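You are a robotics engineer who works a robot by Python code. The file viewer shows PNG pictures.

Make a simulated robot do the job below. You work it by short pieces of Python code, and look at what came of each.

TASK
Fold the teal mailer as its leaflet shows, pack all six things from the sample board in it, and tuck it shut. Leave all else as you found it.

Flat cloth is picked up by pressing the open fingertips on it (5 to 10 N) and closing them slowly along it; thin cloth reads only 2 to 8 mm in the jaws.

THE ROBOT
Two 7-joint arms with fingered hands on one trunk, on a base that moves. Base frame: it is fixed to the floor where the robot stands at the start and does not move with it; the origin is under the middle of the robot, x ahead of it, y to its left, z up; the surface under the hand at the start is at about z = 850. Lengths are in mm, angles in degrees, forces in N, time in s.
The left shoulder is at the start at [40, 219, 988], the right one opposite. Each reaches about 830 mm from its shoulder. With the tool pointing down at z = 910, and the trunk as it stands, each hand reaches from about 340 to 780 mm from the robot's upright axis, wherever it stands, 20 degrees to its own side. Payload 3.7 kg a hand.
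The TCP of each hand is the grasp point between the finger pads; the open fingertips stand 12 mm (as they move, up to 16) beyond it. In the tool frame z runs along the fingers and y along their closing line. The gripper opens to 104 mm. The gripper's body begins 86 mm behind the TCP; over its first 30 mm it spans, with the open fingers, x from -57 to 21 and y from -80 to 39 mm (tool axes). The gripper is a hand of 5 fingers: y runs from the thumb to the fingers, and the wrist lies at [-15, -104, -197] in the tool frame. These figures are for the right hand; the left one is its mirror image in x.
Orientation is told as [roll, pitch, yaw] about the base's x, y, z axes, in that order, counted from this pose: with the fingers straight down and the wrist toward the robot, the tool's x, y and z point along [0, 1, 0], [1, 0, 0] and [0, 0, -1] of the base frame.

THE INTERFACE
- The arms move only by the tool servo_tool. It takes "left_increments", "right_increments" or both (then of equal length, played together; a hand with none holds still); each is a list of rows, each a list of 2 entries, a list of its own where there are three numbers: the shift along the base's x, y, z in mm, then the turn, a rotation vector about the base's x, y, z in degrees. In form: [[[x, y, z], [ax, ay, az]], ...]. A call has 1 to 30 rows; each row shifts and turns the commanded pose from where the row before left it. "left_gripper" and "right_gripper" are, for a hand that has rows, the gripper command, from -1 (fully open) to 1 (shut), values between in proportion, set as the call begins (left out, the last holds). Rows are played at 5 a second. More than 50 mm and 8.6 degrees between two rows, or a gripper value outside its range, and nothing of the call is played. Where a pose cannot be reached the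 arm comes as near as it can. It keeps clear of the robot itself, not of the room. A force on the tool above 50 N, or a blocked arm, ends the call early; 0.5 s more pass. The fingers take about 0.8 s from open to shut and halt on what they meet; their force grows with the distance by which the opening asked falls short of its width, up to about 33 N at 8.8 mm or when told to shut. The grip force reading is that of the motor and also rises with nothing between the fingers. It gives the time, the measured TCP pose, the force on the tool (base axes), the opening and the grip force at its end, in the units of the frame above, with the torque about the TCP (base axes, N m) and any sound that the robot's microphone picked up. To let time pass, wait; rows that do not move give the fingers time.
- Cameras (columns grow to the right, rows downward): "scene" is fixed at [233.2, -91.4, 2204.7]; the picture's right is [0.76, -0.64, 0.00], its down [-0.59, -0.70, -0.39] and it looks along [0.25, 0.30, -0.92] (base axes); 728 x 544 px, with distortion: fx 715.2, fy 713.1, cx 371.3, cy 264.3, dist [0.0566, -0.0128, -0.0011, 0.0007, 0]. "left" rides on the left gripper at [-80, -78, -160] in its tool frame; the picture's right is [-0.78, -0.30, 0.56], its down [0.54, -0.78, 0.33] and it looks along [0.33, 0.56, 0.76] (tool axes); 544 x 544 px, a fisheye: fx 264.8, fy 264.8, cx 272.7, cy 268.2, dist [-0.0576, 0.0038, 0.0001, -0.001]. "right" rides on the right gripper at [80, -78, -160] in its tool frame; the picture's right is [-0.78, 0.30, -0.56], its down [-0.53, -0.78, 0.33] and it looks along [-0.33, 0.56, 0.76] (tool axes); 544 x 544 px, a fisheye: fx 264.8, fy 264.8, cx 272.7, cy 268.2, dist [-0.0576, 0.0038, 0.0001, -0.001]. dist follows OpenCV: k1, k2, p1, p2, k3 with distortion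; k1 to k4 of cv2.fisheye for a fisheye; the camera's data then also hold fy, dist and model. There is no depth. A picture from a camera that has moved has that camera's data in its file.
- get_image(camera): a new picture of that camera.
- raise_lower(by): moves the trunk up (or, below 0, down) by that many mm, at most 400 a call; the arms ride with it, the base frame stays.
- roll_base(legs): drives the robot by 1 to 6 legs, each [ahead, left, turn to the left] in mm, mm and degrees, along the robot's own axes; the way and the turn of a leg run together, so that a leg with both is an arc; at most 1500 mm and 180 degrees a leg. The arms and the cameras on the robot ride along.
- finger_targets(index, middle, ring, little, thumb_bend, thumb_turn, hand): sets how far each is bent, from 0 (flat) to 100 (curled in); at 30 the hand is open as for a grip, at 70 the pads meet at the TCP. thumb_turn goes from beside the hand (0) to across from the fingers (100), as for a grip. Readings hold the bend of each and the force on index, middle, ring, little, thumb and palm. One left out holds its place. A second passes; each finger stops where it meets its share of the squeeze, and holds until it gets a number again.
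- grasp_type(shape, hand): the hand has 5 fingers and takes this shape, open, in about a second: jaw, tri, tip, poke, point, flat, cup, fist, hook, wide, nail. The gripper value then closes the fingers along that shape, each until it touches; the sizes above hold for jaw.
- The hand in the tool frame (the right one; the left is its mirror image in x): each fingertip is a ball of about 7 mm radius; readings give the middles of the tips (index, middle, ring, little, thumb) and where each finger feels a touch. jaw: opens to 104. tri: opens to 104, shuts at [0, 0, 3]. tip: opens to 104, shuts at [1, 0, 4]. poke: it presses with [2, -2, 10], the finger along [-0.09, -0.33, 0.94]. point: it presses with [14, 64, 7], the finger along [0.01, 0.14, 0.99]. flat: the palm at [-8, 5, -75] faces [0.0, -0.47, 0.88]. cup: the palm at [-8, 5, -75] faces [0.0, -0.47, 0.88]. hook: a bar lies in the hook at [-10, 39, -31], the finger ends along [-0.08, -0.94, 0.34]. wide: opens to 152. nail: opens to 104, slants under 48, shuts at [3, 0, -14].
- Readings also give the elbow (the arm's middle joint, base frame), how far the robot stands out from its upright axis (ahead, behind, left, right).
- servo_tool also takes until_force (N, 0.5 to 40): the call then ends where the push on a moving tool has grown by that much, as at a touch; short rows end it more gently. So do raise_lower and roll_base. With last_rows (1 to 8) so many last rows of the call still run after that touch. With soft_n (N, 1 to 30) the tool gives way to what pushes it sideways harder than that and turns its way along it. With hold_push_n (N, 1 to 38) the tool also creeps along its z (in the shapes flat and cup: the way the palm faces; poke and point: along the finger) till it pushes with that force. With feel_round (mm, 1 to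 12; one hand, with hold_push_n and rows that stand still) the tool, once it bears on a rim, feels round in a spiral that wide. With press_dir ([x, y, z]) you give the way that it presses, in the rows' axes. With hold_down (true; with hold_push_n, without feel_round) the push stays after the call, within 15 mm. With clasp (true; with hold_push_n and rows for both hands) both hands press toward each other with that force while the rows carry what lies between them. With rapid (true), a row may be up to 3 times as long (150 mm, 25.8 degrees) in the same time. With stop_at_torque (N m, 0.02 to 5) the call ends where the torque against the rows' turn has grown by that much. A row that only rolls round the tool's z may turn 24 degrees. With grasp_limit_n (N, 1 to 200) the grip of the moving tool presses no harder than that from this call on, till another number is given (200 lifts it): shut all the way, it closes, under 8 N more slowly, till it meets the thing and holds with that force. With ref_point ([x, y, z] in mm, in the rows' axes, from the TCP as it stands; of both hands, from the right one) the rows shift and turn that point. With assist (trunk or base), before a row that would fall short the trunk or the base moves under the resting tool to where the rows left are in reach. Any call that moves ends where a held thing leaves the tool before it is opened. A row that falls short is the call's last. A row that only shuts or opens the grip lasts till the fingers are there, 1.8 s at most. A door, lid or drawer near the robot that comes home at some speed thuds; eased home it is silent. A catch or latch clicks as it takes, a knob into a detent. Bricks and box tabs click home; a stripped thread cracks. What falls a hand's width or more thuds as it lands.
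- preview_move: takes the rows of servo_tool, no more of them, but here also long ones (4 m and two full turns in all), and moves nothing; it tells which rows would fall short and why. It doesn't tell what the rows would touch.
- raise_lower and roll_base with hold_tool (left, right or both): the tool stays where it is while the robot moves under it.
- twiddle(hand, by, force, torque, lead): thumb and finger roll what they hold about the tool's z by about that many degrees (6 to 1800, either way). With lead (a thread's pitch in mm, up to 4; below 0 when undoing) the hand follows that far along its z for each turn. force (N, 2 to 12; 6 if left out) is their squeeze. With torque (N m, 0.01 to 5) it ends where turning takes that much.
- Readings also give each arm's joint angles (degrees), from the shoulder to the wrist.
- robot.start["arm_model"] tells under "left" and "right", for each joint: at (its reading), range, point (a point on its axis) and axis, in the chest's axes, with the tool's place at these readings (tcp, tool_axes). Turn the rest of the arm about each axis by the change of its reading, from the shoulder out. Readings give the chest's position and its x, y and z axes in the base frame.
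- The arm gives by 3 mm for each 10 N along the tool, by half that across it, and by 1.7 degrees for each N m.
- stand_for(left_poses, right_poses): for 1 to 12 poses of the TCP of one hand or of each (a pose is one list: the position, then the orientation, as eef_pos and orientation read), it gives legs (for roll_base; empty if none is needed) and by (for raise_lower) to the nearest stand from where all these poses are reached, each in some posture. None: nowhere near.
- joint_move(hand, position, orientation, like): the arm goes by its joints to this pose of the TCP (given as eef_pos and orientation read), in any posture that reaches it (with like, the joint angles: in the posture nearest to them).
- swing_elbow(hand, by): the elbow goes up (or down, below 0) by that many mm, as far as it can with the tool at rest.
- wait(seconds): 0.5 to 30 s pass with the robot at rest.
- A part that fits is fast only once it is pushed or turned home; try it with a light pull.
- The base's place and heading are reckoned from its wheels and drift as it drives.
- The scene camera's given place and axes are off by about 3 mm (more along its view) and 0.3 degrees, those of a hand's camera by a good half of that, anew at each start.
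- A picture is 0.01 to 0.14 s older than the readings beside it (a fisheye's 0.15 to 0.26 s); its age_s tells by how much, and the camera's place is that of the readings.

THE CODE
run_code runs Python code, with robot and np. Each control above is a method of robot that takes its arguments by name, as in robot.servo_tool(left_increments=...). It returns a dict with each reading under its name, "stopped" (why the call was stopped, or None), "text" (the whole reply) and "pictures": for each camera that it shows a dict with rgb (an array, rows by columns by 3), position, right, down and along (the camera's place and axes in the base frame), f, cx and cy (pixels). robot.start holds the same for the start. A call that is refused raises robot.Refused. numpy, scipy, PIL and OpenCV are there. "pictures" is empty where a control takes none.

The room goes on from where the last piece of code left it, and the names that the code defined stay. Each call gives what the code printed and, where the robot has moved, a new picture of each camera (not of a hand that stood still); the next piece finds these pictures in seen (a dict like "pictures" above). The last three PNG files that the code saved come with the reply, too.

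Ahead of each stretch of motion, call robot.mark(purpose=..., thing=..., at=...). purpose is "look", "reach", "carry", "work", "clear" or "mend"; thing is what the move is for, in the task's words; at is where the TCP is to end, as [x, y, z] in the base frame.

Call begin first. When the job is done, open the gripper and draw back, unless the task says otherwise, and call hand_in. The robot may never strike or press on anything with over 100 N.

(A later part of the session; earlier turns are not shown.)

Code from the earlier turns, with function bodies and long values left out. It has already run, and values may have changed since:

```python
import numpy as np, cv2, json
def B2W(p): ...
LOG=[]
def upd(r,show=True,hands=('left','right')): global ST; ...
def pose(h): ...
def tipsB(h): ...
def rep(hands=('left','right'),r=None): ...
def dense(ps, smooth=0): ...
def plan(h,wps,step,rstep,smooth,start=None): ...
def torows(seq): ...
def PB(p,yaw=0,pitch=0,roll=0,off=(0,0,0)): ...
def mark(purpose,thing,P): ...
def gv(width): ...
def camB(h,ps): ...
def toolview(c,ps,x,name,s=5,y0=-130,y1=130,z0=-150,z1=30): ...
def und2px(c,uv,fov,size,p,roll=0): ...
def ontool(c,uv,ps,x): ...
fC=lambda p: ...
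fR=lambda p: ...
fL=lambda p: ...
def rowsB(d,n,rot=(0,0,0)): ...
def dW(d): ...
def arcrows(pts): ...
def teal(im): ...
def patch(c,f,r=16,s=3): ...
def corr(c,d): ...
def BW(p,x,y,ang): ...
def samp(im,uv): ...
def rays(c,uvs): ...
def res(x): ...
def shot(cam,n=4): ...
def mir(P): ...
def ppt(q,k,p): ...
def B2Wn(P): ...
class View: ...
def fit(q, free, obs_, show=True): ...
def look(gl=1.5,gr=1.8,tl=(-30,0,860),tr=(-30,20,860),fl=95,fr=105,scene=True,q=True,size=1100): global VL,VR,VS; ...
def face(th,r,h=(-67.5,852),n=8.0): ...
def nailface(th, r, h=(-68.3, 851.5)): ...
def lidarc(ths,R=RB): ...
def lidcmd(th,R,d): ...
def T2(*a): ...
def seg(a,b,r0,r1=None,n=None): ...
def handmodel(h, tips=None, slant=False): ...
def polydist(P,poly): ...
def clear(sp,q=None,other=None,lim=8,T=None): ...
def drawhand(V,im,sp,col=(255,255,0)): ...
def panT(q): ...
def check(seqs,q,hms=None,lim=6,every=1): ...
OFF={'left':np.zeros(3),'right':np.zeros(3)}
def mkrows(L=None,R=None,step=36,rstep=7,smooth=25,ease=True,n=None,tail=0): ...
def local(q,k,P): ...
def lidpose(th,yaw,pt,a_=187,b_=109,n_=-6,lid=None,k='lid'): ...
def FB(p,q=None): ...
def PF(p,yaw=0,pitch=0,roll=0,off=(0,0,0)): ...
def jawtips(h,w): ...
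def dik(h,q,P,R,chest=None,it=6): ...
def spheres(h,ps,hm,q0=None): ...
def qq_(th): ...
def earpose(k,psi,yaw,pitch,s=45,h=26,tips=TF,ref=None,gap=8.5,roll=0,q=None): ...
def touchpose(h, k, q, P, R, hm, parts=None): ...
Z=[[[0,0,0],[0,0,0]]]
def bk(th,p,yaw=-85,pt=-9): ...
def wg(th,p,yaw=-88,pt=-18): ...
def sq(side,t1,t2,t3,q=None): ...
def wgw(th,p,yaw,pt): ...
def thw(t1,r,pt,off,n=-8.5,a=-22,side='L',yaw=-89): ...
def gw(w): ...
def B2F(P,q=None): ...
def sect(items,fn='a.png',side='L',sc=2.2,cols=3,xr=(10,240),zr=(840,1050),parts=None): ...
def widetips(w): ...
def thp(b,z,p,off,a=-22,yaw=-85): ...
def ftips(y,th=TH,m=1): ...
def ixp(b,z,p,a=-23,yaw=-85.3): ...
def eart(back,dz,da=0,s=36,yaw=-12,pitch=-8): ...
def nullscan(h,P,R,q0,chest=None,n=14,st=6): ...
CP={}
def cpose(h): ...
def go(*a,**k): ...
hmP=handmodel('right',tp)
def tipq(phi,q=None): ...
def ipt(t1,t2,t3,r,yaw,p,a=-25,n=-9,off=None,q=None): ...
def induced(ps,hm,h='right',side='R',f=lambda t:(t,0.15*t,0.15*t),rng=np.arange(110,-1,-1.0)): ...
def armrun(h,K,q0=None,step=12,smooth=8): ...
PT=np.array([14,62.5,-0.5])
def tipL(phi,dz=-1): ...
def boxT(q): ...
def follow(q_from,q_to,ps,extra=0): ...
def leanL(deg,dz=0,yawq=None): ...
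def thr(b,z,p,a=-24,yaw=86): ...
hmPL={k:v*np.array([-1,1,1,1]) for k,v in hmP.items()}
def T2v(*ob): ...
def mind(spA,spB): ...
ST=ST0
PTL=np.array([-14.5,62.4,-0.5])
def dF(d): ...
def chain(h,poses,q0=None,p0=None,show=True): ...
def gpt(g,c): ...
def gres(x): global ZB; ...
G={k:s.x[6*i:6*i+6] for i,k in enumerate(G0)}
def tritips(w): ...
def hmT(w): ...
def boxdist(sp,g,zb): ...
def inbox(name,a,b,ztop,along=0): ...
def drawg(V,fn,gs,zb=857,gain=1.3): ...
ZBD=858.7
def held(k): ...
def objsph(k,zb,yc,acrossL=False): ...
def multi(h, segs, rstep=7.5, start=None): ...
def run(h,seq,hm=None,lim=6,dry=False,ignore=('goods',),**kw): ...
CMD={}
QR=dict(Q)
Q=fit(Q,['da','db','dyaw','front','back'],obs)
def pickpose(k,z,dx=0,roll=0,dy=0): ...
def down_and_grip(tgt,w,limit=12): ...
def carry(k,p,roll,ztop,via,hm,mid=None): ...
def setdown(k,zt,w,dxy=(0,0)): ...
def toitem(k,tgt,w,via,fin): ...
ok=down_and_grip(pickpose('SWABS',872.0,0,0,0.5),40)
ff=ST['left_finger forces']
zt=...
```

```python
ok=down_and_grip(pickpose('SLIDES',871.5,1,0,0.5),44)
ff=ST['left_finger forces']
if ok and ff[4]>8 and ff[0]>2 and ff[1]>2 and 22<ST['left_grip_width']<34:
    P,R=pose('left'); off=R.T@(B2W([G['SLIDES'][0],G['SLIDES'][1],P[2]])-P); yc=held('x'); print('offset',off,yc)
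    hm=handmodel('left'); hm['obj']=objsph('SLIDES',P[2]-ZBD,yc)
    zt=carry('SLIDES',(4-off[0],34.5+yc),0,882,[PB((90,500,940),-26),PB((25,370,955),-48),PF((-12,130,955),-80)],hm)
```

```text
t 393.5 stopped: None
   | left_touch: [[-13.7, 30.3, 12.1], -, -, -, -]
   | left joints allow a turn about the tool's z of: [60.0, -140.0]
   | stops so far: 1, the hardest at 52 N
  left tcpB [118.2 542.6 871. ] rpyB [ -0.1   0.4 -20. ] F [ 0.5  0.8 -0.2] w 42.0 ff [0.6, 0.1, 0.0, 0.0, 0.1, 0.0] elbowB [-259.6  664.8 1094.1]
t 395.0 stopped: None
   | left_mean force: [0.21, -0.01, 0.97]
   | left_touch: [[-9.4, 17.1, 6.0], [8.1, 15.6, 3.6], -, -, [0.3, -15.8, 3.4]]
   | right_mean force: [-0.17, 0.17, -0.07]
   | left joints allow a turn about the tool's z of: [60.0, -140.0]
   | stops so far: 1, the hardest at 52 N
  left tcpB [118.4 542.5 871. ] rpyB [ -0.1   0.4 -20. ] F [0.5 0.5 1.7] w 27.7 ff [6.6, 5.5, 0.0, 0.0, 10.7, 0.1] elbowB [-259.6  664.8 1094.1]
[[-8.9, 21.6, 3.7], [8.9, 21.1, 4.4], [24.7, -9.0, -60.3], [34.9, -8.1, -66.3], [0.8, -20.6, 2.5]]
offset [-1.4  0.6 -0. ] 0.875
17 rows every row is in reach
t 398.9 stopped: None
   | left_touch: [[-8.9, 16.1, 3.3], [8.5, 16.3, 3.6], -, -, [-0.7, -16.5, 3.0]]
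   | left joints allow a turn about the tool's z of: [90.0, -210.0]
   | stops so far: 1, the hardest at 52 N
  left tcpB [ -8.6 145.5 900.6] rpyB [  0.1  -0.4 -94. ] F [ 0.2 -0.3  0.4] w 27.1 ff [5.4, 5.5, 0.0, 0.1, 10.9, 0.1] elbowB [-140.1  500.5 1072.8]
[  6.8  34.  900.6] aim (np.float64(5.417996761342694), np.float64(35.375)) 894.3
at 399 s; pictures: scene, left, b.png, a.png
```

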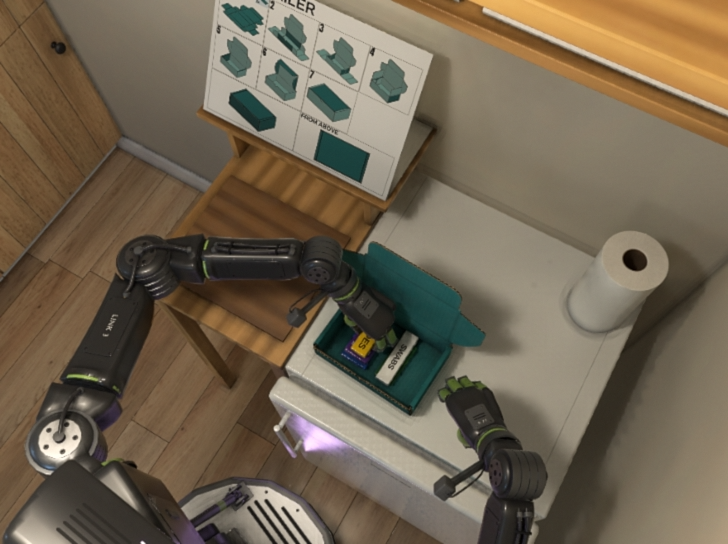

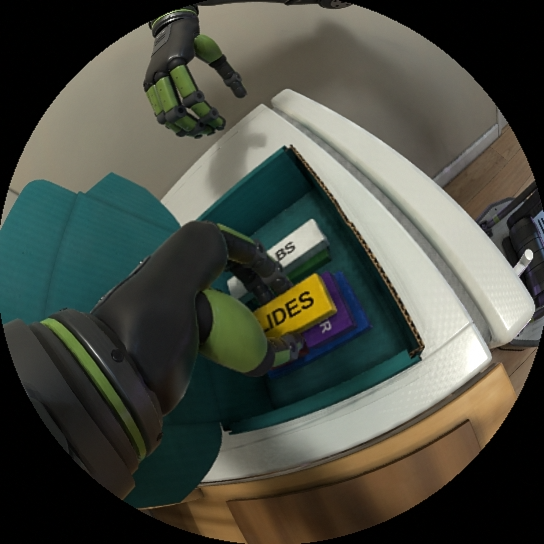

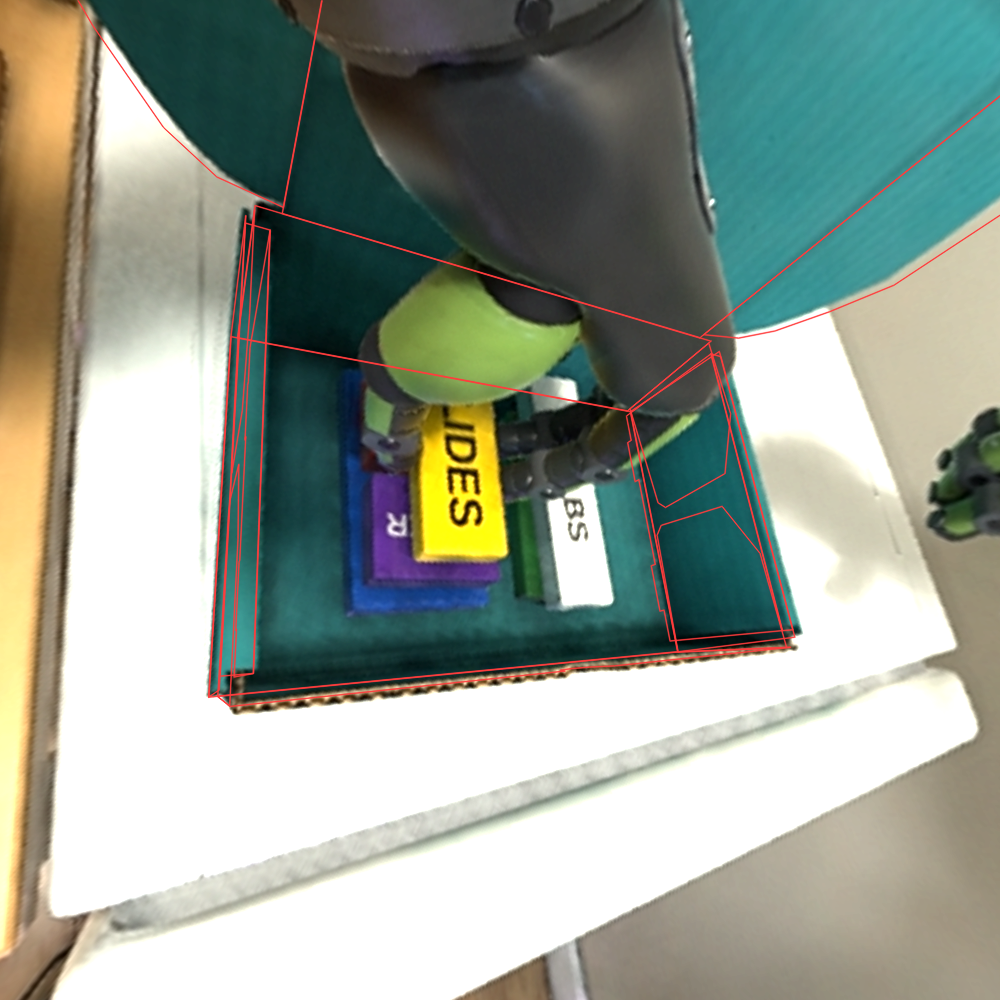

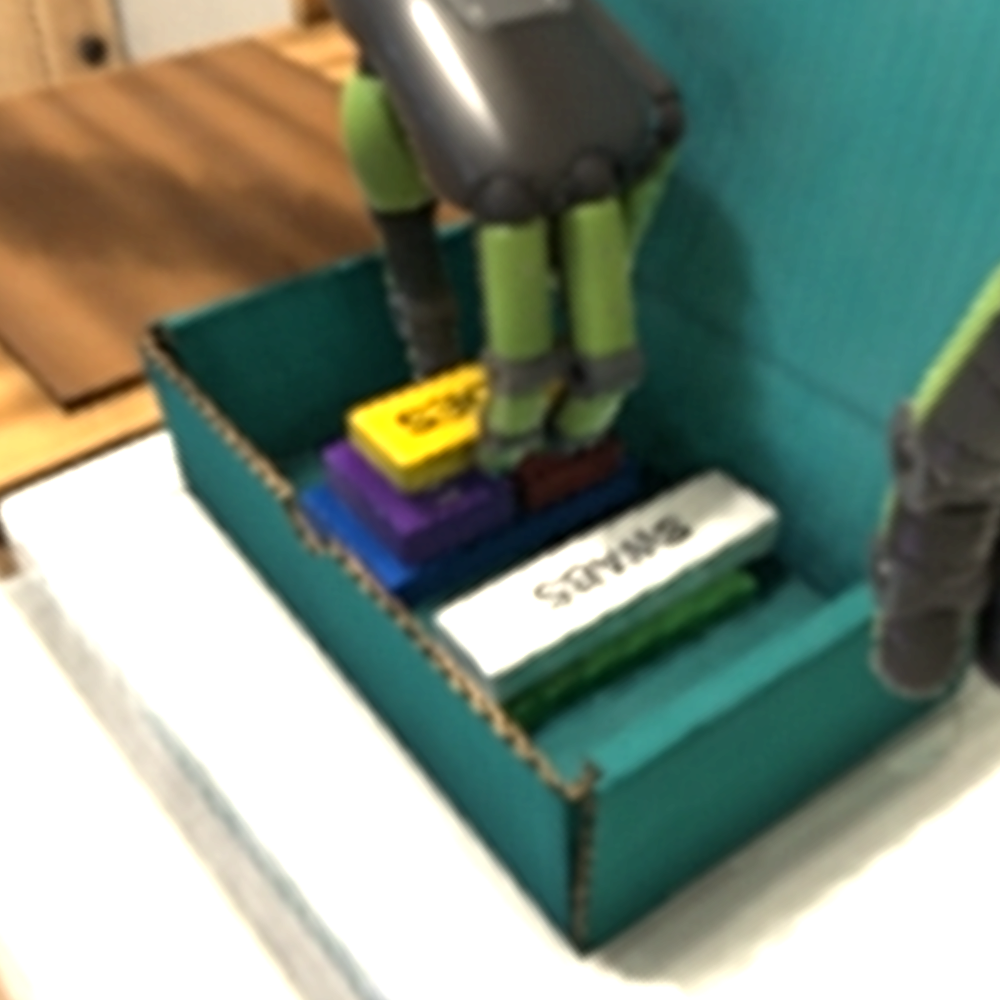

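```python
print(setdown('SLIDES',zt,42,(-1,1)))
VR=View(shot('right'),FB((20,0,960)),80,1100); VR.img('a.png',Q,gain=1.7)
VS=View(shot('scene'),(20,110,900),20,1100); VS.img('c.png',Q,gain=1.4)
# weights from the carried phases
for r in LOG[-40:]:
    if 'left_mean force' in r.get('text',''): pass
```

```text
t 400.3 stopped: stopped in row 3 (left hand): the force on the tool changed by as much as was asked; the commanded pose now lies on the row's line, as far along as the tool got
   | left_touch: [[-10.0, 16.3, 4.3], [9.2, 15.4, 4.6], -, -, [-0.6, -17.5, 4.1]]
   | left joints allow a turn about the tool's z of: [120.0, -210.0]
   | stops so far: 1, the hardest at 52 N
   | stopped in row 3 (left hand): the force on the tool changed by as much as was asked; the commanded pose now lies on the row's line, as far along as the tool got
  left tcpB [ -9.1 147.3 893.8] rpyB [  0.1  -0.4 -94. ] F [ 0.3 -0.1  0.5] w 27.0 ff [5.5, 5.4, 0.0, 0.0, 11.9, 0.1] elbowB [-137.4  502.8 1072.1]
t 401.8 stopped: None
   | left joints allow a turn about the tool's z of: [90.0, -210.0]
   | stops so far: 1, the hardest at 52 N
  left tcpB [ -9.6 146.8 895.3] rpyB [  0.1  -0.5 -94. ] F [ 0.5  0.9 -1.1] w 41.9 ff [0.0, 0.0, 0.0, 0.1, 0.1, 0.1] elbowB [-139.2  501.9 1071.1]
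[  5.8  35.2 895.3] [[-9.0, 28.1, 3.7], [8.8, 28.1, 4.7], [23.8, -7.5, -56.5], [36.1, -8.6, -61.8], [-0.2, -29.3, 2.9]]
True
at 402 s; pictures: scene, left, a.png, c.png
```

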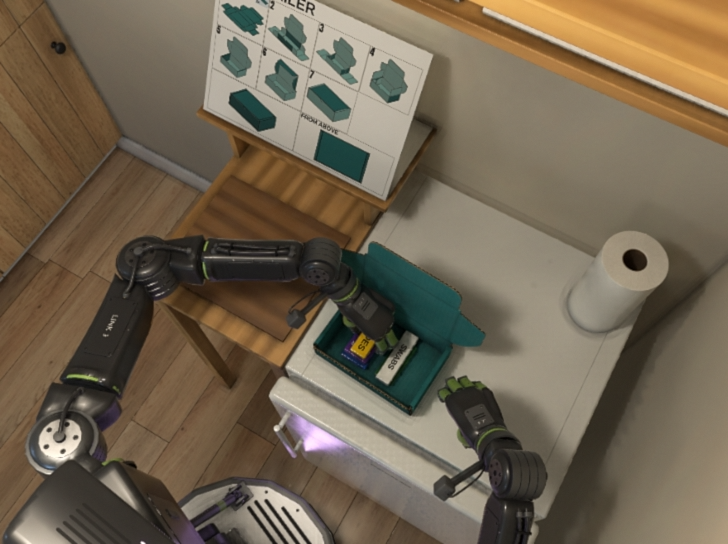

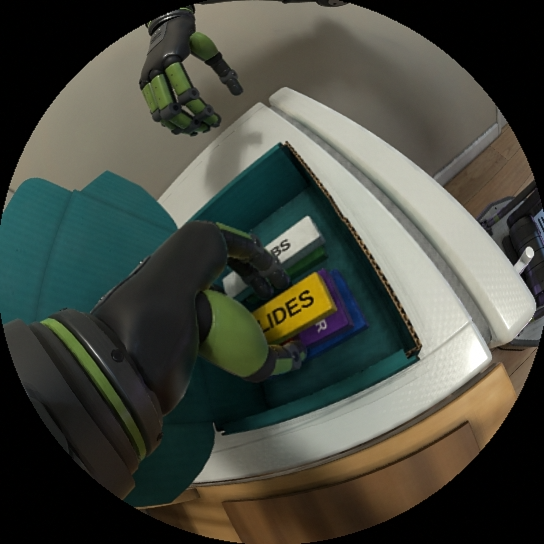

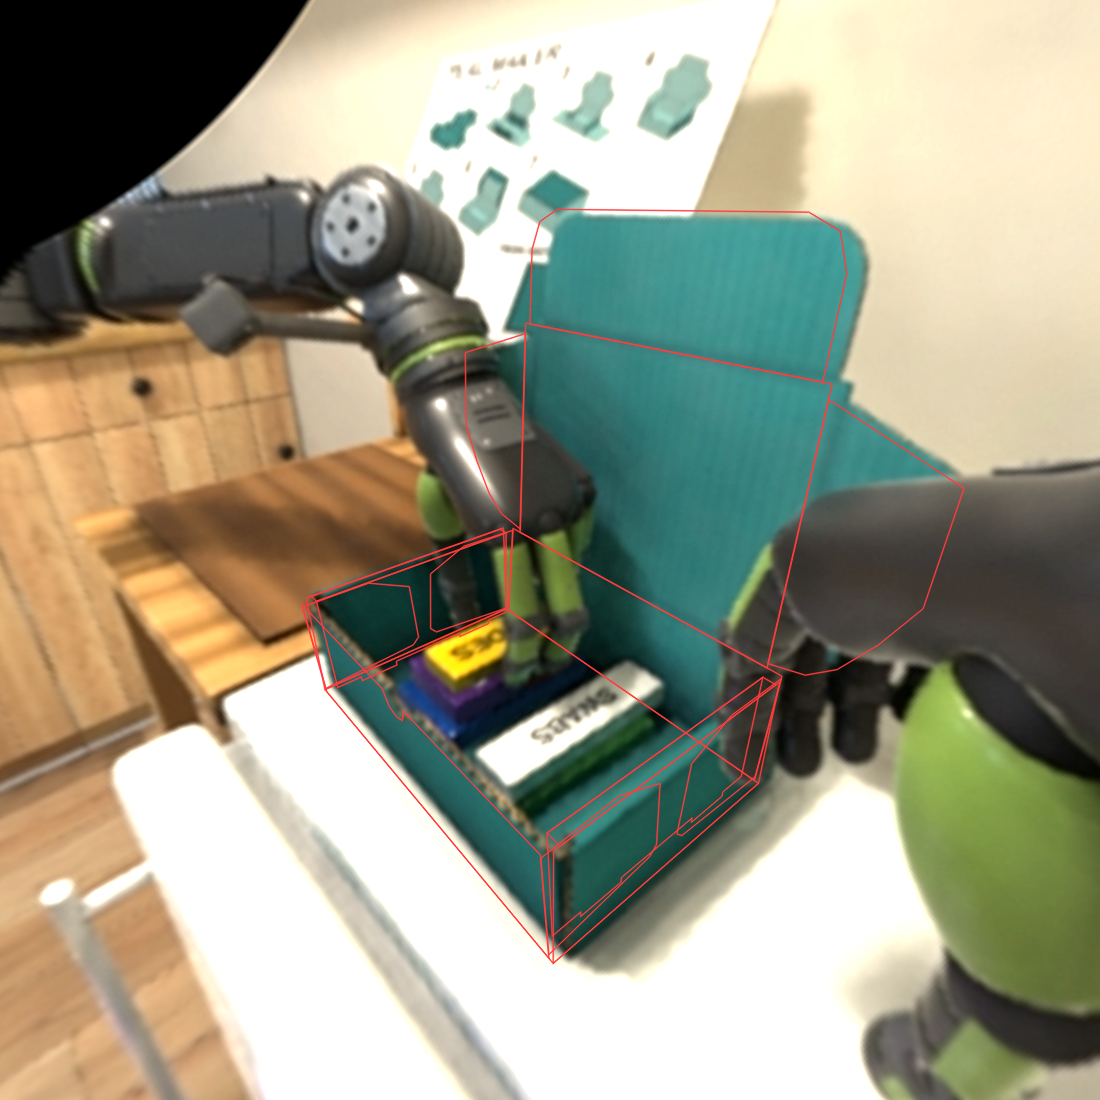

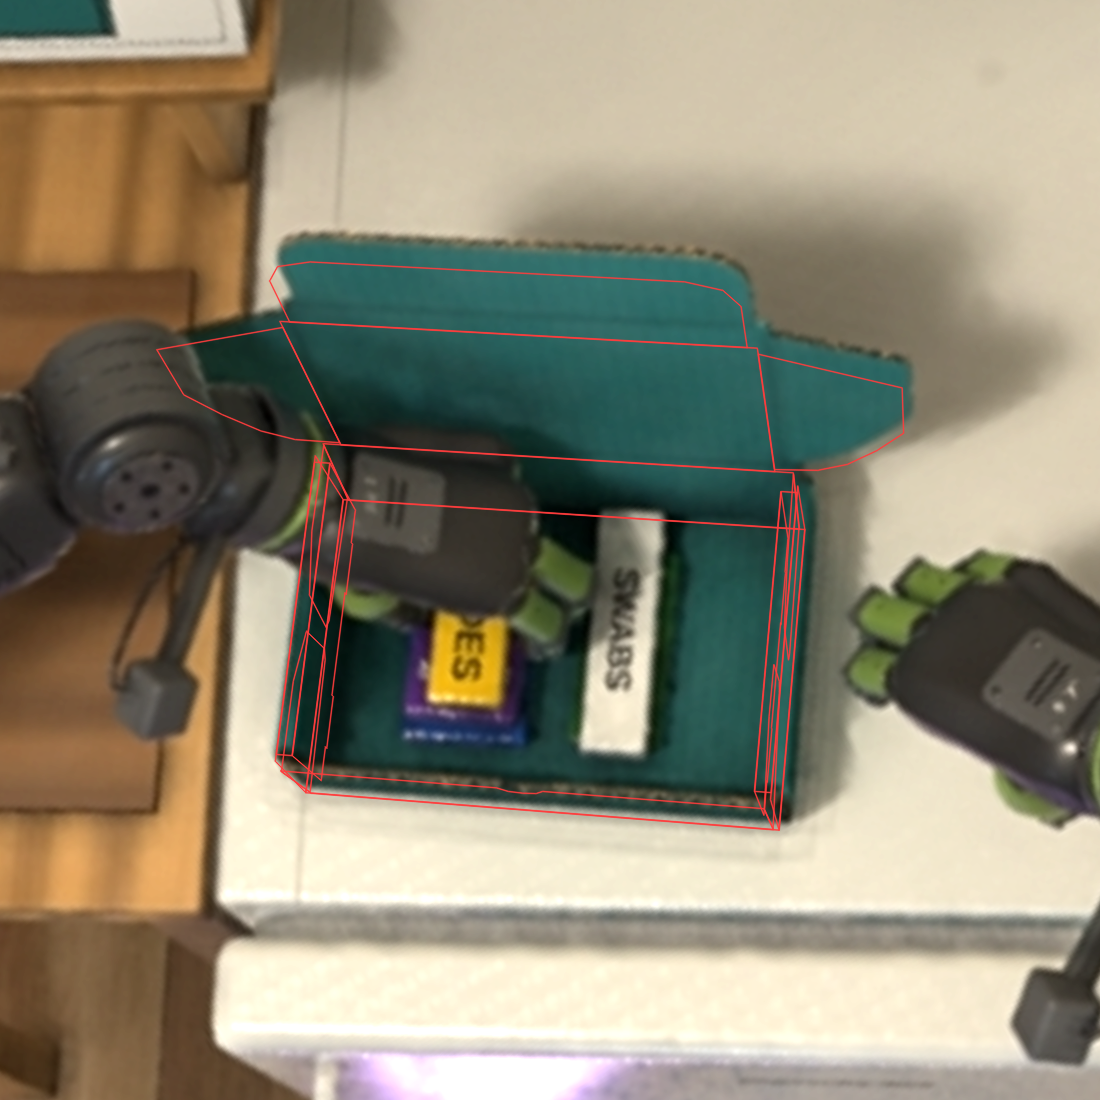

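```python
obs=[(VR,(318,603),'front',(-133.3,104)),(VR,(558,853),'front',(-133.3,-104)),(VR,(412,715),'front',(-123,0)),(VR,(568,957),'floor',(-70,-107.5,-1.5)),(VR,(851,383),'lid',(268.5,-96)),(VR,(867,268),'tuck',(308,-92)),(VR,(822,221),'tuck',(328,-72)),(VR,(583,213),'tuck',(328,72)),(VR,(963,474),'wingR',(243.5,-152.5))]
QR=fit(QR,['da','db','dyaw','front','back','wingR'],obs)
print('hinge',B2F(ppt(QR,'lid',(268.5,0)),QR),'tip',B2F(ppt(QR,'tuck',(328,0)),QR))
CL=shot('left'); VL=View(CL,FB((75,60,1000)),110,1100); VL.img('b.png',Q,gain=1.8)
VR.img('a.png',QR,gain=1.7)
print(hmP.keys())
```

```text
{'da': np.float64(-11.1), 'db': np.float64(110.9), 'dyaw': np.float64(-3.3), 'front': np.float64(85.9), 'back': np.float64(82.3), 'wingR': np.float64(14.2)} res [-1.7 -1.8  1.6 -1.8 -0.1 -1.5  0.3  0.7  0.7 -1.1 -0.9  1.1  3.2  0.9 -0.6 -1.6 -1.8  2. ]
hinge [  90.6   -0.  1049.8] tip [  96.3   -0.  1109. ]
dict_keys(['index', 'indextip', 'middle', 'middletip', 'ring', 'ringtip', 'little', 'littletip', 'thumb', 'thumbtip', 'palm', 'wrist', 'cam'])
at 402 s; pictures: b.png, a.png
```

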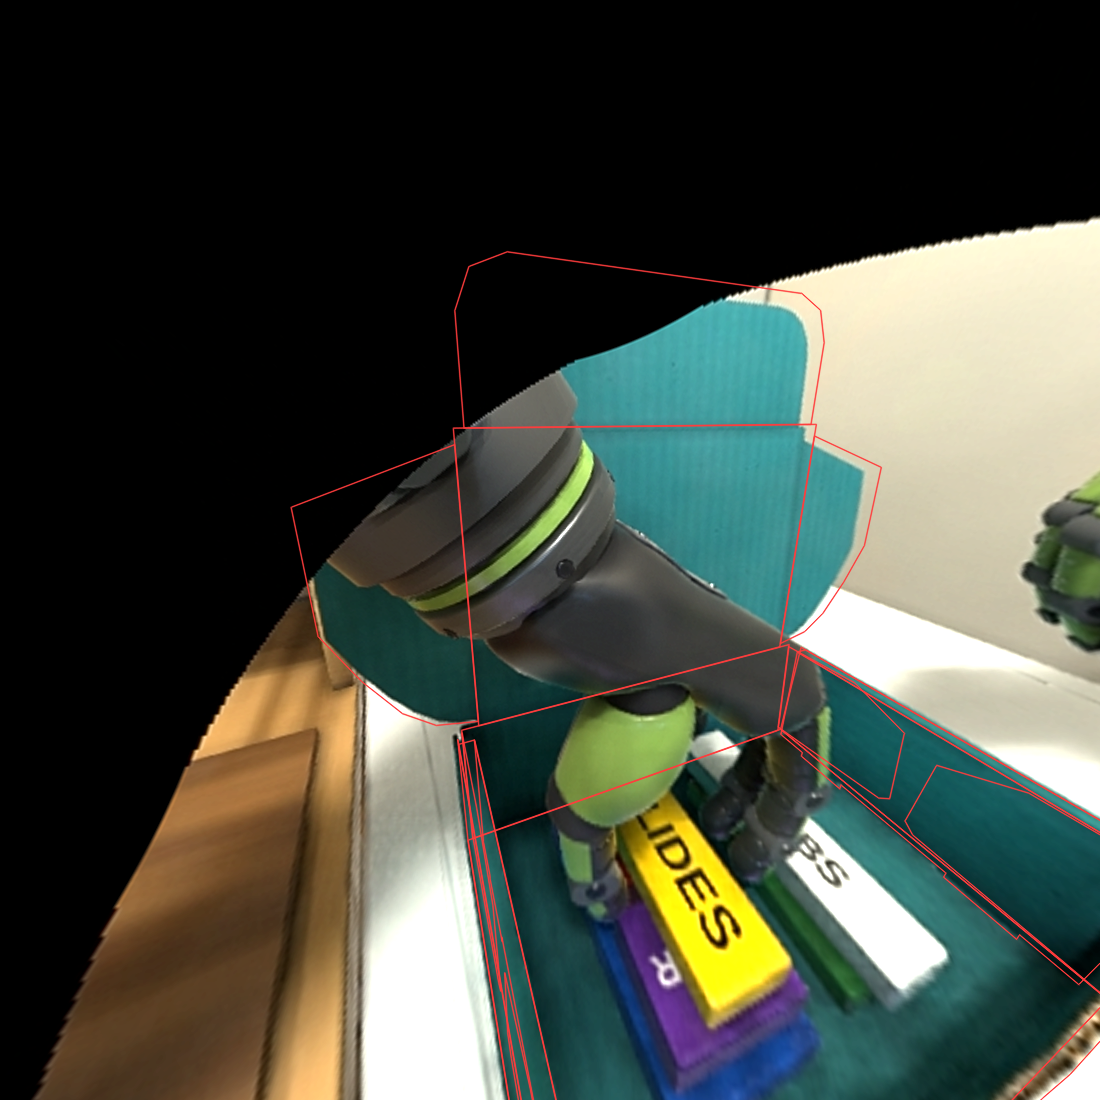

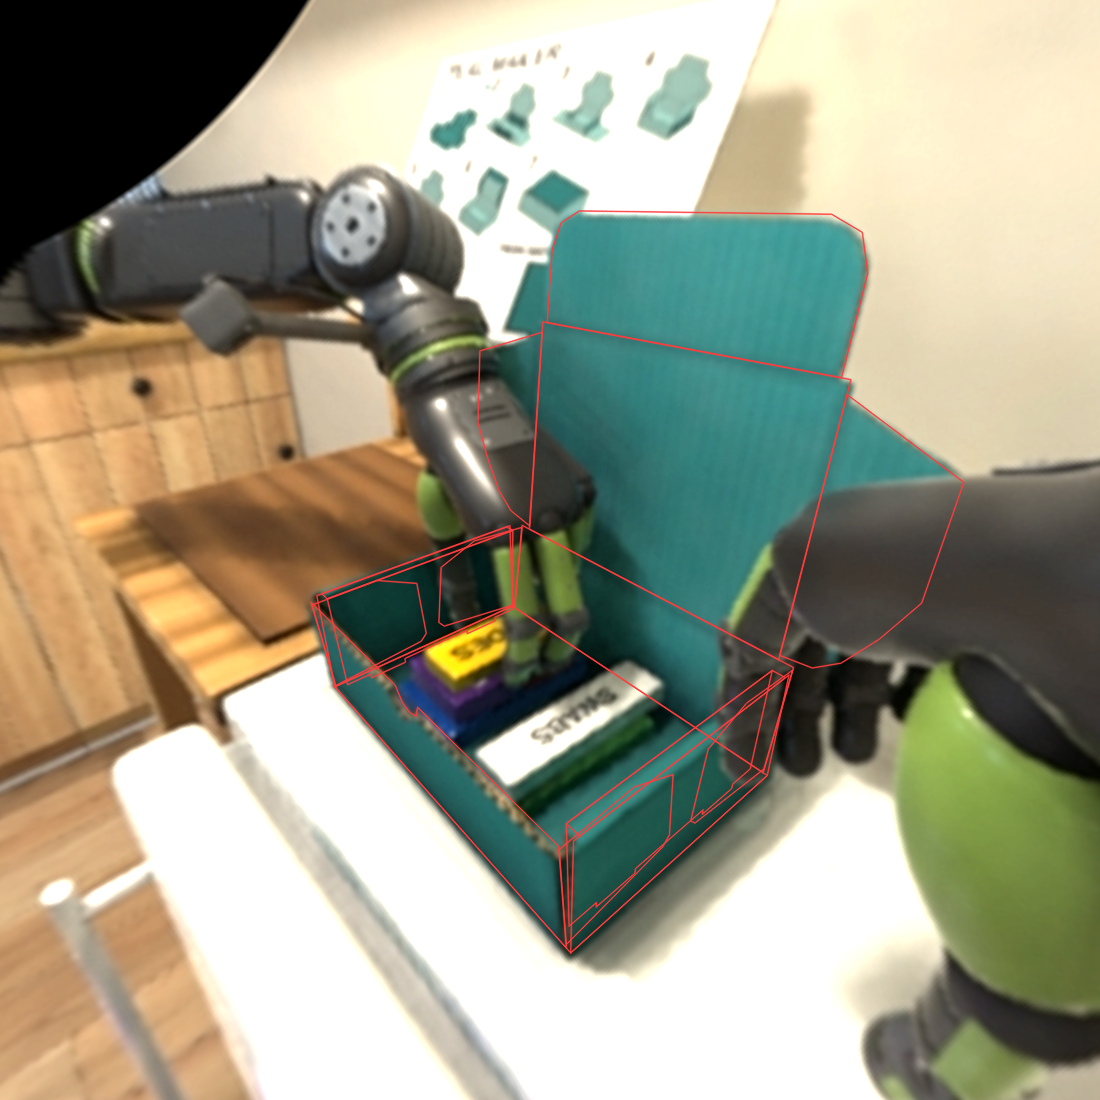

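```python
Q=dict(Q,da=-15.5,db=111,dyaw=-3.5,back=83.5,lid=0.5,wingL=6,wingR=4)
def both(sL,sR,dL=0,dR=0):
    sL=[sL[0]]*dL+list(sL); sR=[sR[0]]*dR+list(sR); n=max(len(sL),len(sR))
    return sL+[sL[-1]]*(n-len(sL)),sR+[sR[-1]]*(n-len(sR))
def run2(sL,sR,hmL=None,hmR=None,q=None,lim=6,dry=False,ignore=('goods',),**kw):
    hm={'left':hmL or handmodel('left'),'right':hmR or handmodel('right')}; S={'left':sL,'right':sR}
    q0={h:np.array(ST[h+'_joint angles'],float) for h in S}; mn=0
    for i in range(1,len(sL)):
        sp={h:spheres(h,S[h][i],hm[h],q0[h]) for h in S}; qq=q(i) if callable(q) else (q or Q)
        for h in S:
            s=[x for x in clear(sp[h],qq,sp['right'] if h=='left' else None,lim).replace('other ','other_').split() if not any(g in x for g in ignore)]
            if s: print(i,h,' '.join(s))
    rows={h+'_increments':torows(S[h]) for h in S}
    t=robot.preview_move(**rows)['text']; print(len(sL)-1,'rows',t.split('\n')[0], 'joints',{h:np.round(q0[h]).astype(int).tolist() for h in S})
    if dry or 'every row is in reach' not in t: return
    r=upd(robot.servo_tool(**rows,**kw)); CP.clear()
    for h in S: OFF[h]=np.zeros(3); CMD[h]=S[h][-1] if not r.get('stopped') else None
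    return r
HEAD=35; PIT=-40; ZC=1016
def wingtip(side,w,q=None,gap=0,over=13):
    # fingertip centre (B) that pushes a wing to angle w
    q=dict(q or Q); sg=1 if side=='L' else -1; k='wing'+side; q[k]=w; R,t=panT(q)[k]
    h0=np.radians(-sg*HEAD+q['dyaw']); hh=np.array([np.cos(h0),np.sin(h0),0]); n=np.array([np.cos(h0-sg*np.pi/2),np.sin(h0-sg*np.pi/2),0])
    E=ppt(q,k,(234,152.5*sg,-1.5)); Te=E-n*(8+gap)+hh*over+np.array([0,0,-over*0.9])
    if (R.T@(Te-t))[2]<-8.5-gap: return Te
    l=R.T@(Te-t); return ppt(q,k,(l[0],l[1] if w<56 else 139.5*sg,-8.5-gap))
def WP(side,T,q=None,pit=None,head=None):
    q=q or Q; sg=1 if side=='L' else -1
    return PB(T,-sg*(head or HEAD)+q['dyaw'],PIT if pit is None else pit,0,PTL if side=='L' else PT)
for w in (6,30,55,60,80,97): print(w,B2F(wingtip('L',w)))
P,R=pose('left')
stL=WP('L',wingtip('L',6,gap=22))
sL=multi('left',[([(P+np.array(dW((-4,0,28))),R)],20,1),([(P+np.array(dW((-22,15,62))),R),PF((-30,140,975),-68,-12),PF((-5,215,985),-42,-34),stL],36,20)],rstep=7.5)
HZ=B2F(ppt(Q,'lid',(268.5,0))); print('hinge',HZ)
def tuckpose(p,lev=35,b=-20,dh=(0,0)):
    t=np.radians(p); return PF((HZ[0]+dh[0]+lev*np.sin(t),b,HZ[2]+dh[1]+lev*np.cos(t)),0,p)
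hovR=tuckpose(6,80)
sR=multi('right',[([PF((0,-165,1080),30,-6),PF((75,-70,1150),6,2),(hovR[0]+[0,0,8],hovR[1])],38,30),([hovR],12,1)],rstep=7.5)
a,b=both(sL,sR,0,2)
run2(a,b,lim=10,dry=True)
print(clear(spheres('left',stL,hmPL),Q,None,25))
for p in (6,-30,-60,-80,-90,-95):
    q=dict(Q,tuck=6-p); print(p,[x for x in clear(spheres('right',tuckpose(p),handmodel('right',jawtips('right',0))),q,spheres('left',WP('L',wingtip('L',97)),hmPL),22).split() if 'tuck' not in x])
```

```text
6 [  97.7  151.4 1004.3]
30 [  75.2  144.8 1006.7]
55 [  56.9  128.7 1008.6]
60 [  54.1  124.6 1008.9]
80 [  44.6  111.9 1009.9]
97 [  41.8   99.1 1010.2]
hinge [  90.4   -0.  1049.8]
12 right REACH/:560
13 right REACH/:565
14 right REACH/:565
14 rows right hand would fall short: row 12 (row 12: the arm is stretched; short by 28.0 mm and 3.0 degrees; the last pose is in reach with the trunk moved by 100.0 mm; with assist the robot looks for a place from which the rows are in reach) joints {'left': [61, 79, -70, 112, 18, -15, 66], 'right': [170, -23, 147, 81, 164, -77, 14]}
index/wingL:21
6 []
-30 []
-60 []
-80 []
-90 ['wrist/fridge:48', 'wrist/door:48', 'wrist/front:22']
-95 ['thumbtip/lid:21', 'wrist/fridge:27', 'wrist/door:28', 'wrist/front:6', 'cam/front:20']
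at 402 s; pictures: scene
```

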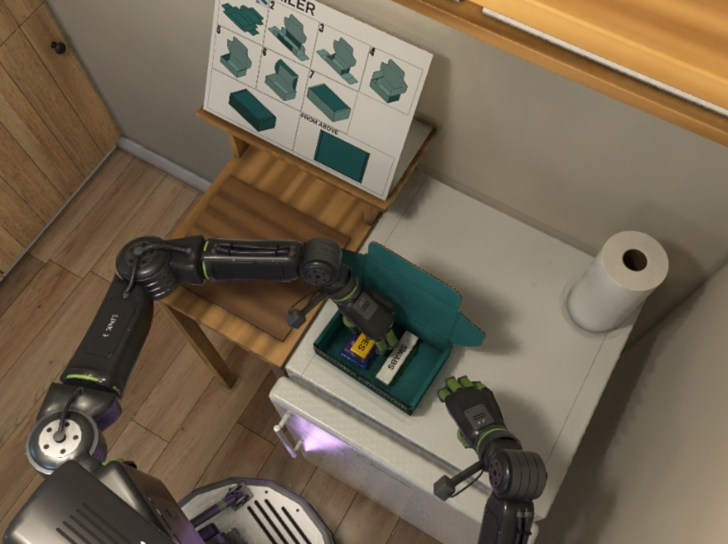

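```python
def tuckpose(p,lag=14,lev=35,b=-20,dh=(0,0)):
    t=np.radians(min(6,p+lag)); return PF((HZ[0]+dh[0]+lev*np.sin(t),b,HZ[2]+dh[1]+lev*np.cos(t)),0,p)
hovR=tuckpose(-14,20,76)
sR=multi('right',[([PF((-10,-165,1080),30,-14),PF((65,-70,1142),6,-15),(hovR[0]+[0,0,8],hovR[1])],38,30),([hovR],12,1)],rstep=7.5)
a,b=both(sL,sR,0,2)
run2(a,b,lim=10,dry=True)
fold=[tuckpose(-14,20)]+[tuckpose(p) for p in np.arange(-20,-93,-6)]
print(robot.preview_move(right_increments=torows(sR+fold))['text'].split('\n')[0])
q=chain('right',[(str(i),p) for i,p in enumerate(sR[4::3]+[hovR]+fold[::3])])
```

```text
14 rows every row is in reach joints {'left': [61, 79, -70, 112, 18, -15, 66], 'right': [94, -5, -56, 57, 41, -80, 37]}
every row is in reach
0          [ 75  28 -42  89  72 -79   0] elbow [-369 -228 1054] wrist [-158 -133 1234] err 0.0
1          [ 86  14 -49  80  54 -82  24] elbow [-316 -170 1108] wrist [-127  -33 1286] err 0.0
2          [ 95  -6 -56  56  42 -80  36] elbow [-278  -66 1155] wrist [ -68   79 1300] err 0.0
3          [ 94  -5 -56  57  41 -80  37] elbow [-278  -68 1149] wrist [ -68   79 1292] err 0.0
4          [ 89  -3 -58  64  39 -79  40] elbow [-279  -82 1120] wrist [ -72   79 1251] err 0.0
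5          [ 81   6 -63  86  21 -74  54] elbow [-297 -127 1074] wrist [-131   83 1195] err 0.0
6          [ 72  11 -68  98  -3 -67  66] elbow [-317 -147 1028] wrist [-166   85 1125] err 0.0
7          [ 63  13 -71  99 -34 -60  81] elbow [-339 -149  980] wrist [-177   86 1048] err 0.0
8          [ 56  12 -74  91 -68 -58 103] elbow [-354 -137  945] wrist [-164   85  970] err 0.0
at 402 s; pictures: scene
```

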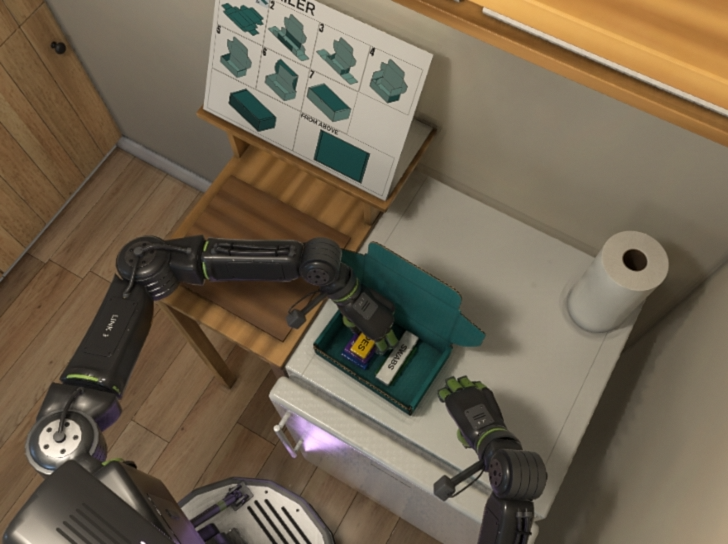

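```python
pin=tuckpose(-14,20)
sR=multi('right',[([PF((-10,-165,1080),30,-14),PF((65,-70,1142),6,-15),(hovR[0]+[0,0,4],hovR[1])],38,25),([pin],15,1)],rstep=7.5)
a,b=both(sL,sR,0,2)
mark('reach','tuck flap and left lid wing',pin)
run2(a,b,lim=8)
upd(robot.grasp_type(shape='point',hand='left'),hands=('left',))
print(B2F(tipsB('left')[0]),[B2F(t) for t in tipsB('right')])
VR=View(shot('right'),FB((70,0,1020)),100,1100); VR.img('a.png',Q,gain=1.6)
VL=View(shot('left'),FB((75,60,1010)),95,1100); VL.img('b.png',Q,gain=1.6)
```

```text
16 rows every row is in reach joints {'left': [61, 79, -70, 112, 18, -15, 66], 'right': [89, -3, -58, 64, 39, -79, 40]}
t 406.1 stopped: None
   | left joints allow a turn about the tool's z of: [0.0, -150.0]
   | right joints allow a turn about the tool's z of: [60.0, -70.0]
   | stops so far: 1, the hardest at 52 N
  left tcpB [ 76.3 310.9 960.7] rpyB [ -0.1 -39.7 -38.4] F [-0.5 -0.6 -0.7] w 41.9 ff [0.0, 0.0, 0.1, 0.0, 0.0, 0.0] elbowB [-268.4  673.3 1077.6]
  right tcpB [  75.4   84.3 1084. ] rpyB [ -0.2 -14.1  -3.5] F [ 0.3 -0.2  0.5] w 60.8 ff [0.0, 0.0, 0.0, 0.0, 0.0, 0.0] elbowB [-285.7  -99.8 1143.8]
t 407.7 stopped: None
   | stops so far: 1, the hardest at 52 N
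  left tcpB [ 76.2 311.1 960.9] rpyB [  0.  -39.7 -38.4] F [ 0.1  0.4 -0.2] w 0.0 ff [0.1, 0.0, 0.0, 0.0, 0.1, 0.0] elbowB [-268.4  673.3 1077.6]
[ 110.7  166.4 1001.3] [array([ 129.5,  -14.5, 1089.6]), array([ 129.3,  -31.6, 1089.4]), array([ 127.9,  -47.4, 1093.6]), array([ 127.4,  -62.3, 1105.4]), array([  56. ,  -20.9, 1072.6])]
at 408 s; pictures: scene, right, left, a.png, b.png
```

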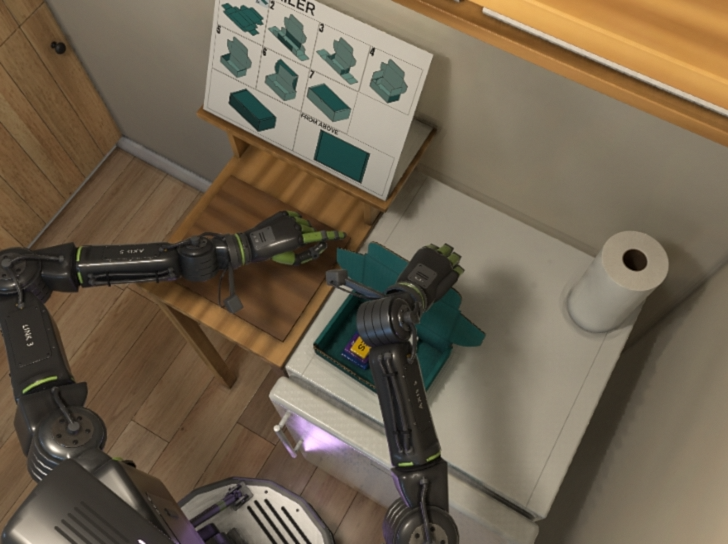

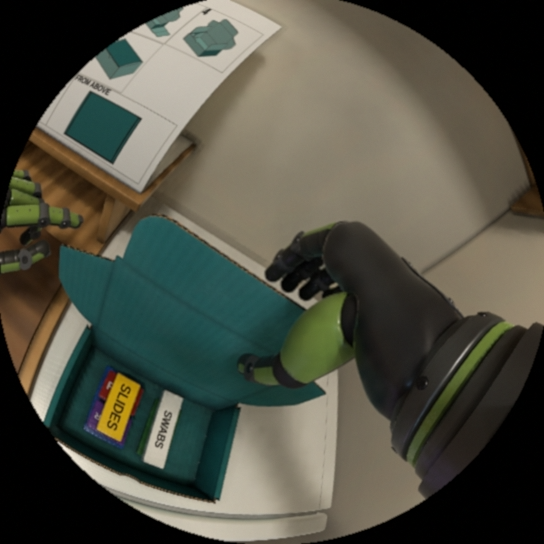

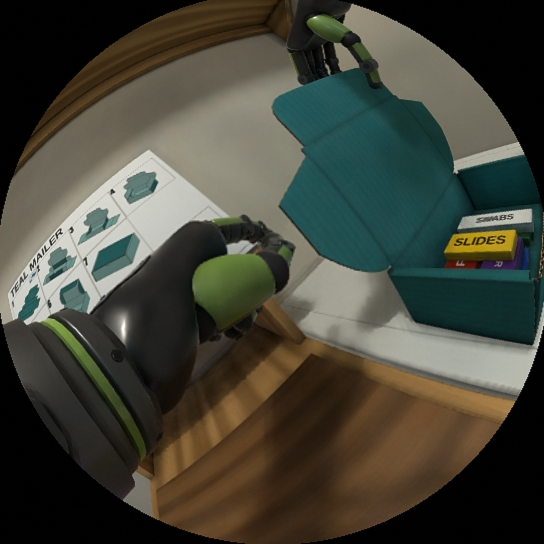

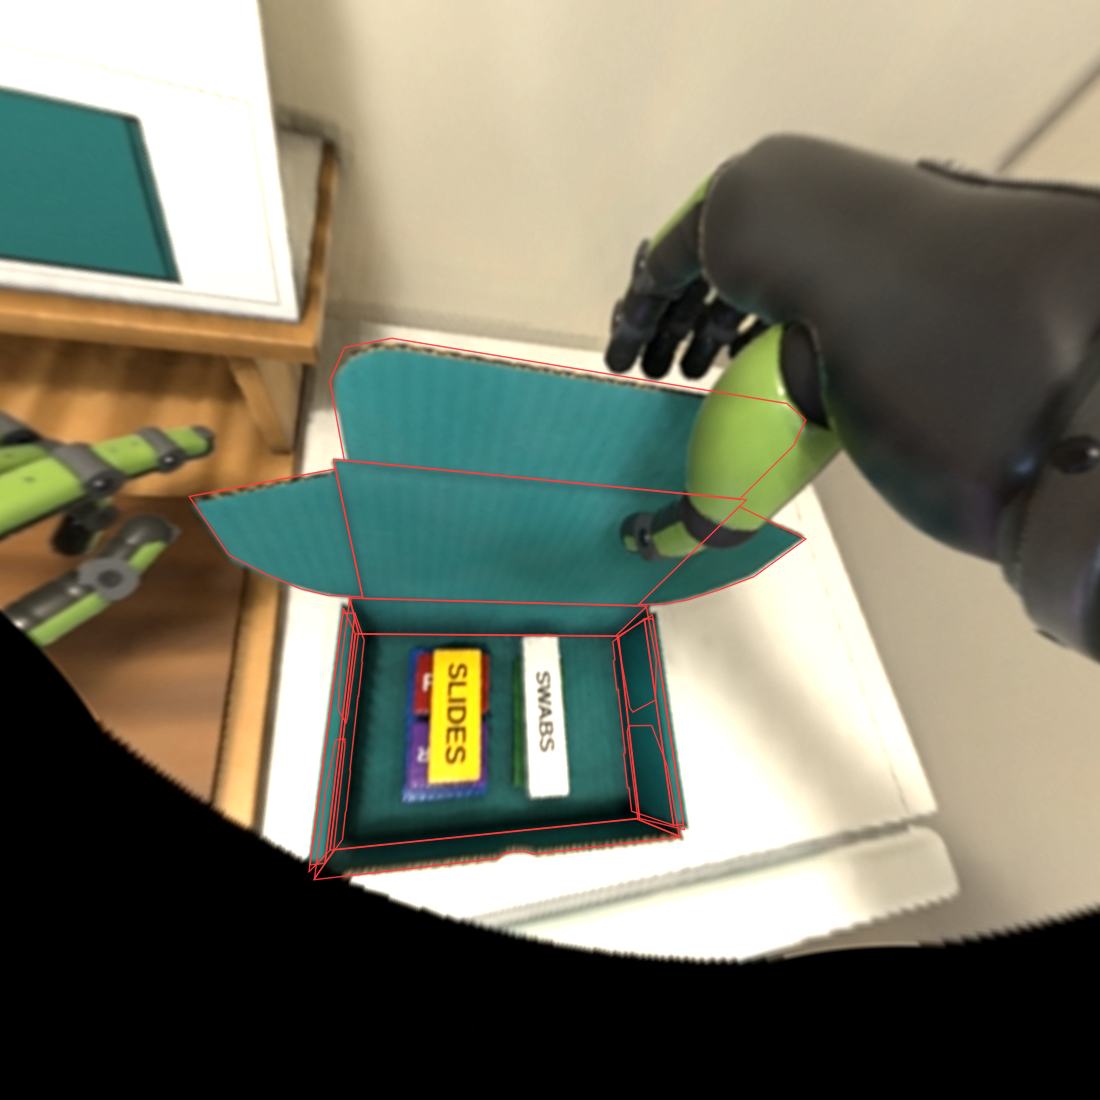

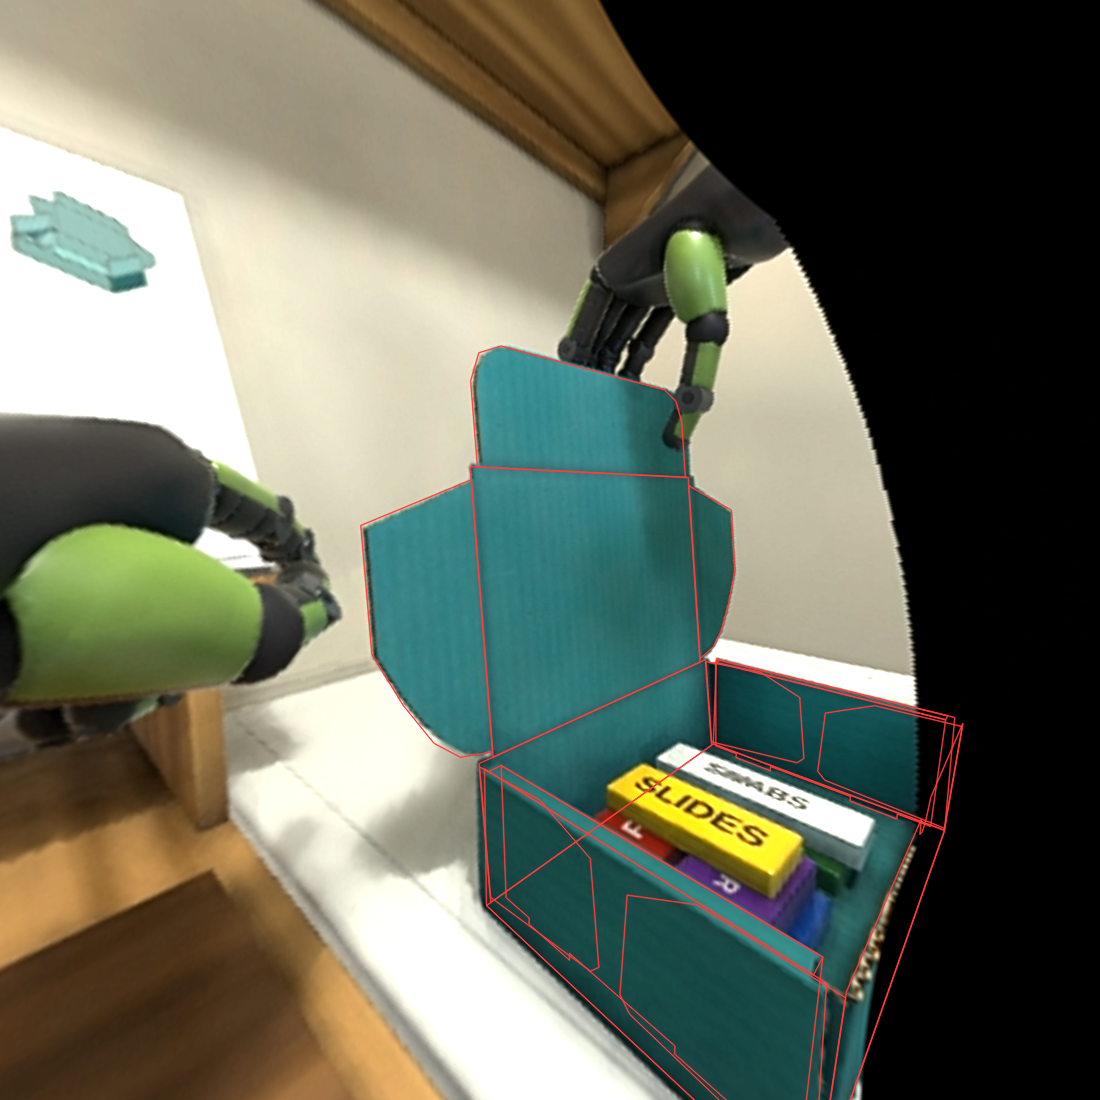

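```python
print(ST['left_joint angles'],ST['right_joint angles'])
mark('work','tuck flap',tuckpose(-92))
upd(robot.servo_tool(right_increments=Z*5,right_gripper=1,grasp_limit_n=200),hands=('right',))
print(ST['right_fingertips'])
VL=View(shot('left'),FB((75,0,1040)),50,1000); VL.img('b.png',Q,gain=1.8)
VR=View(shot('right'),FB((70,0,1020)),90,1000); VR.img('a.png',Q,gain=1.6)
```

```text
[57.0, 78.7, -65.7, 113.2, 20.9, -16.8, 62.4] [94.0, 0.7, -67.8, 65.3, 47.4, -75.5, 45.2]
t 411.1 stopped: None
   | left_mean force: [-0.09, -0.01, 0.04]
   | right_mean force: [-0.17, -0.01, 0.11]
   | right_touch: [[6.8, 0.0, 2.9], [-11.8, -1.3, 1.3], [-27.1, -3.2, -2.3], -, [-0.1, -4.5, 2.2]]
   | right joints allow a turn about the tool's z of: [60.0, -70.0]
   | stops so far: 1, the hardest at 52 N
  right tcpB [  75.4   84.3 1083.7] rpyB [ -0.3 -14.   -3.4] F [ 0.3 -0.9 -1. ] w 0.2 ff [19.1, 7.4, 2.6, 0.2, 29.3, 0.0] elbowB [-285.7  -99.8 1143.8]
[[6.0, 3.9, 3.5], [-12.4, 2.9, 1.6], [-27.0, 1.8, 0.3], [-41.8, 3.0, -12.9], [0.8, -7.6, 1.8]]
at 411 s; pictures: scene, right, left, b.png, a.png
```

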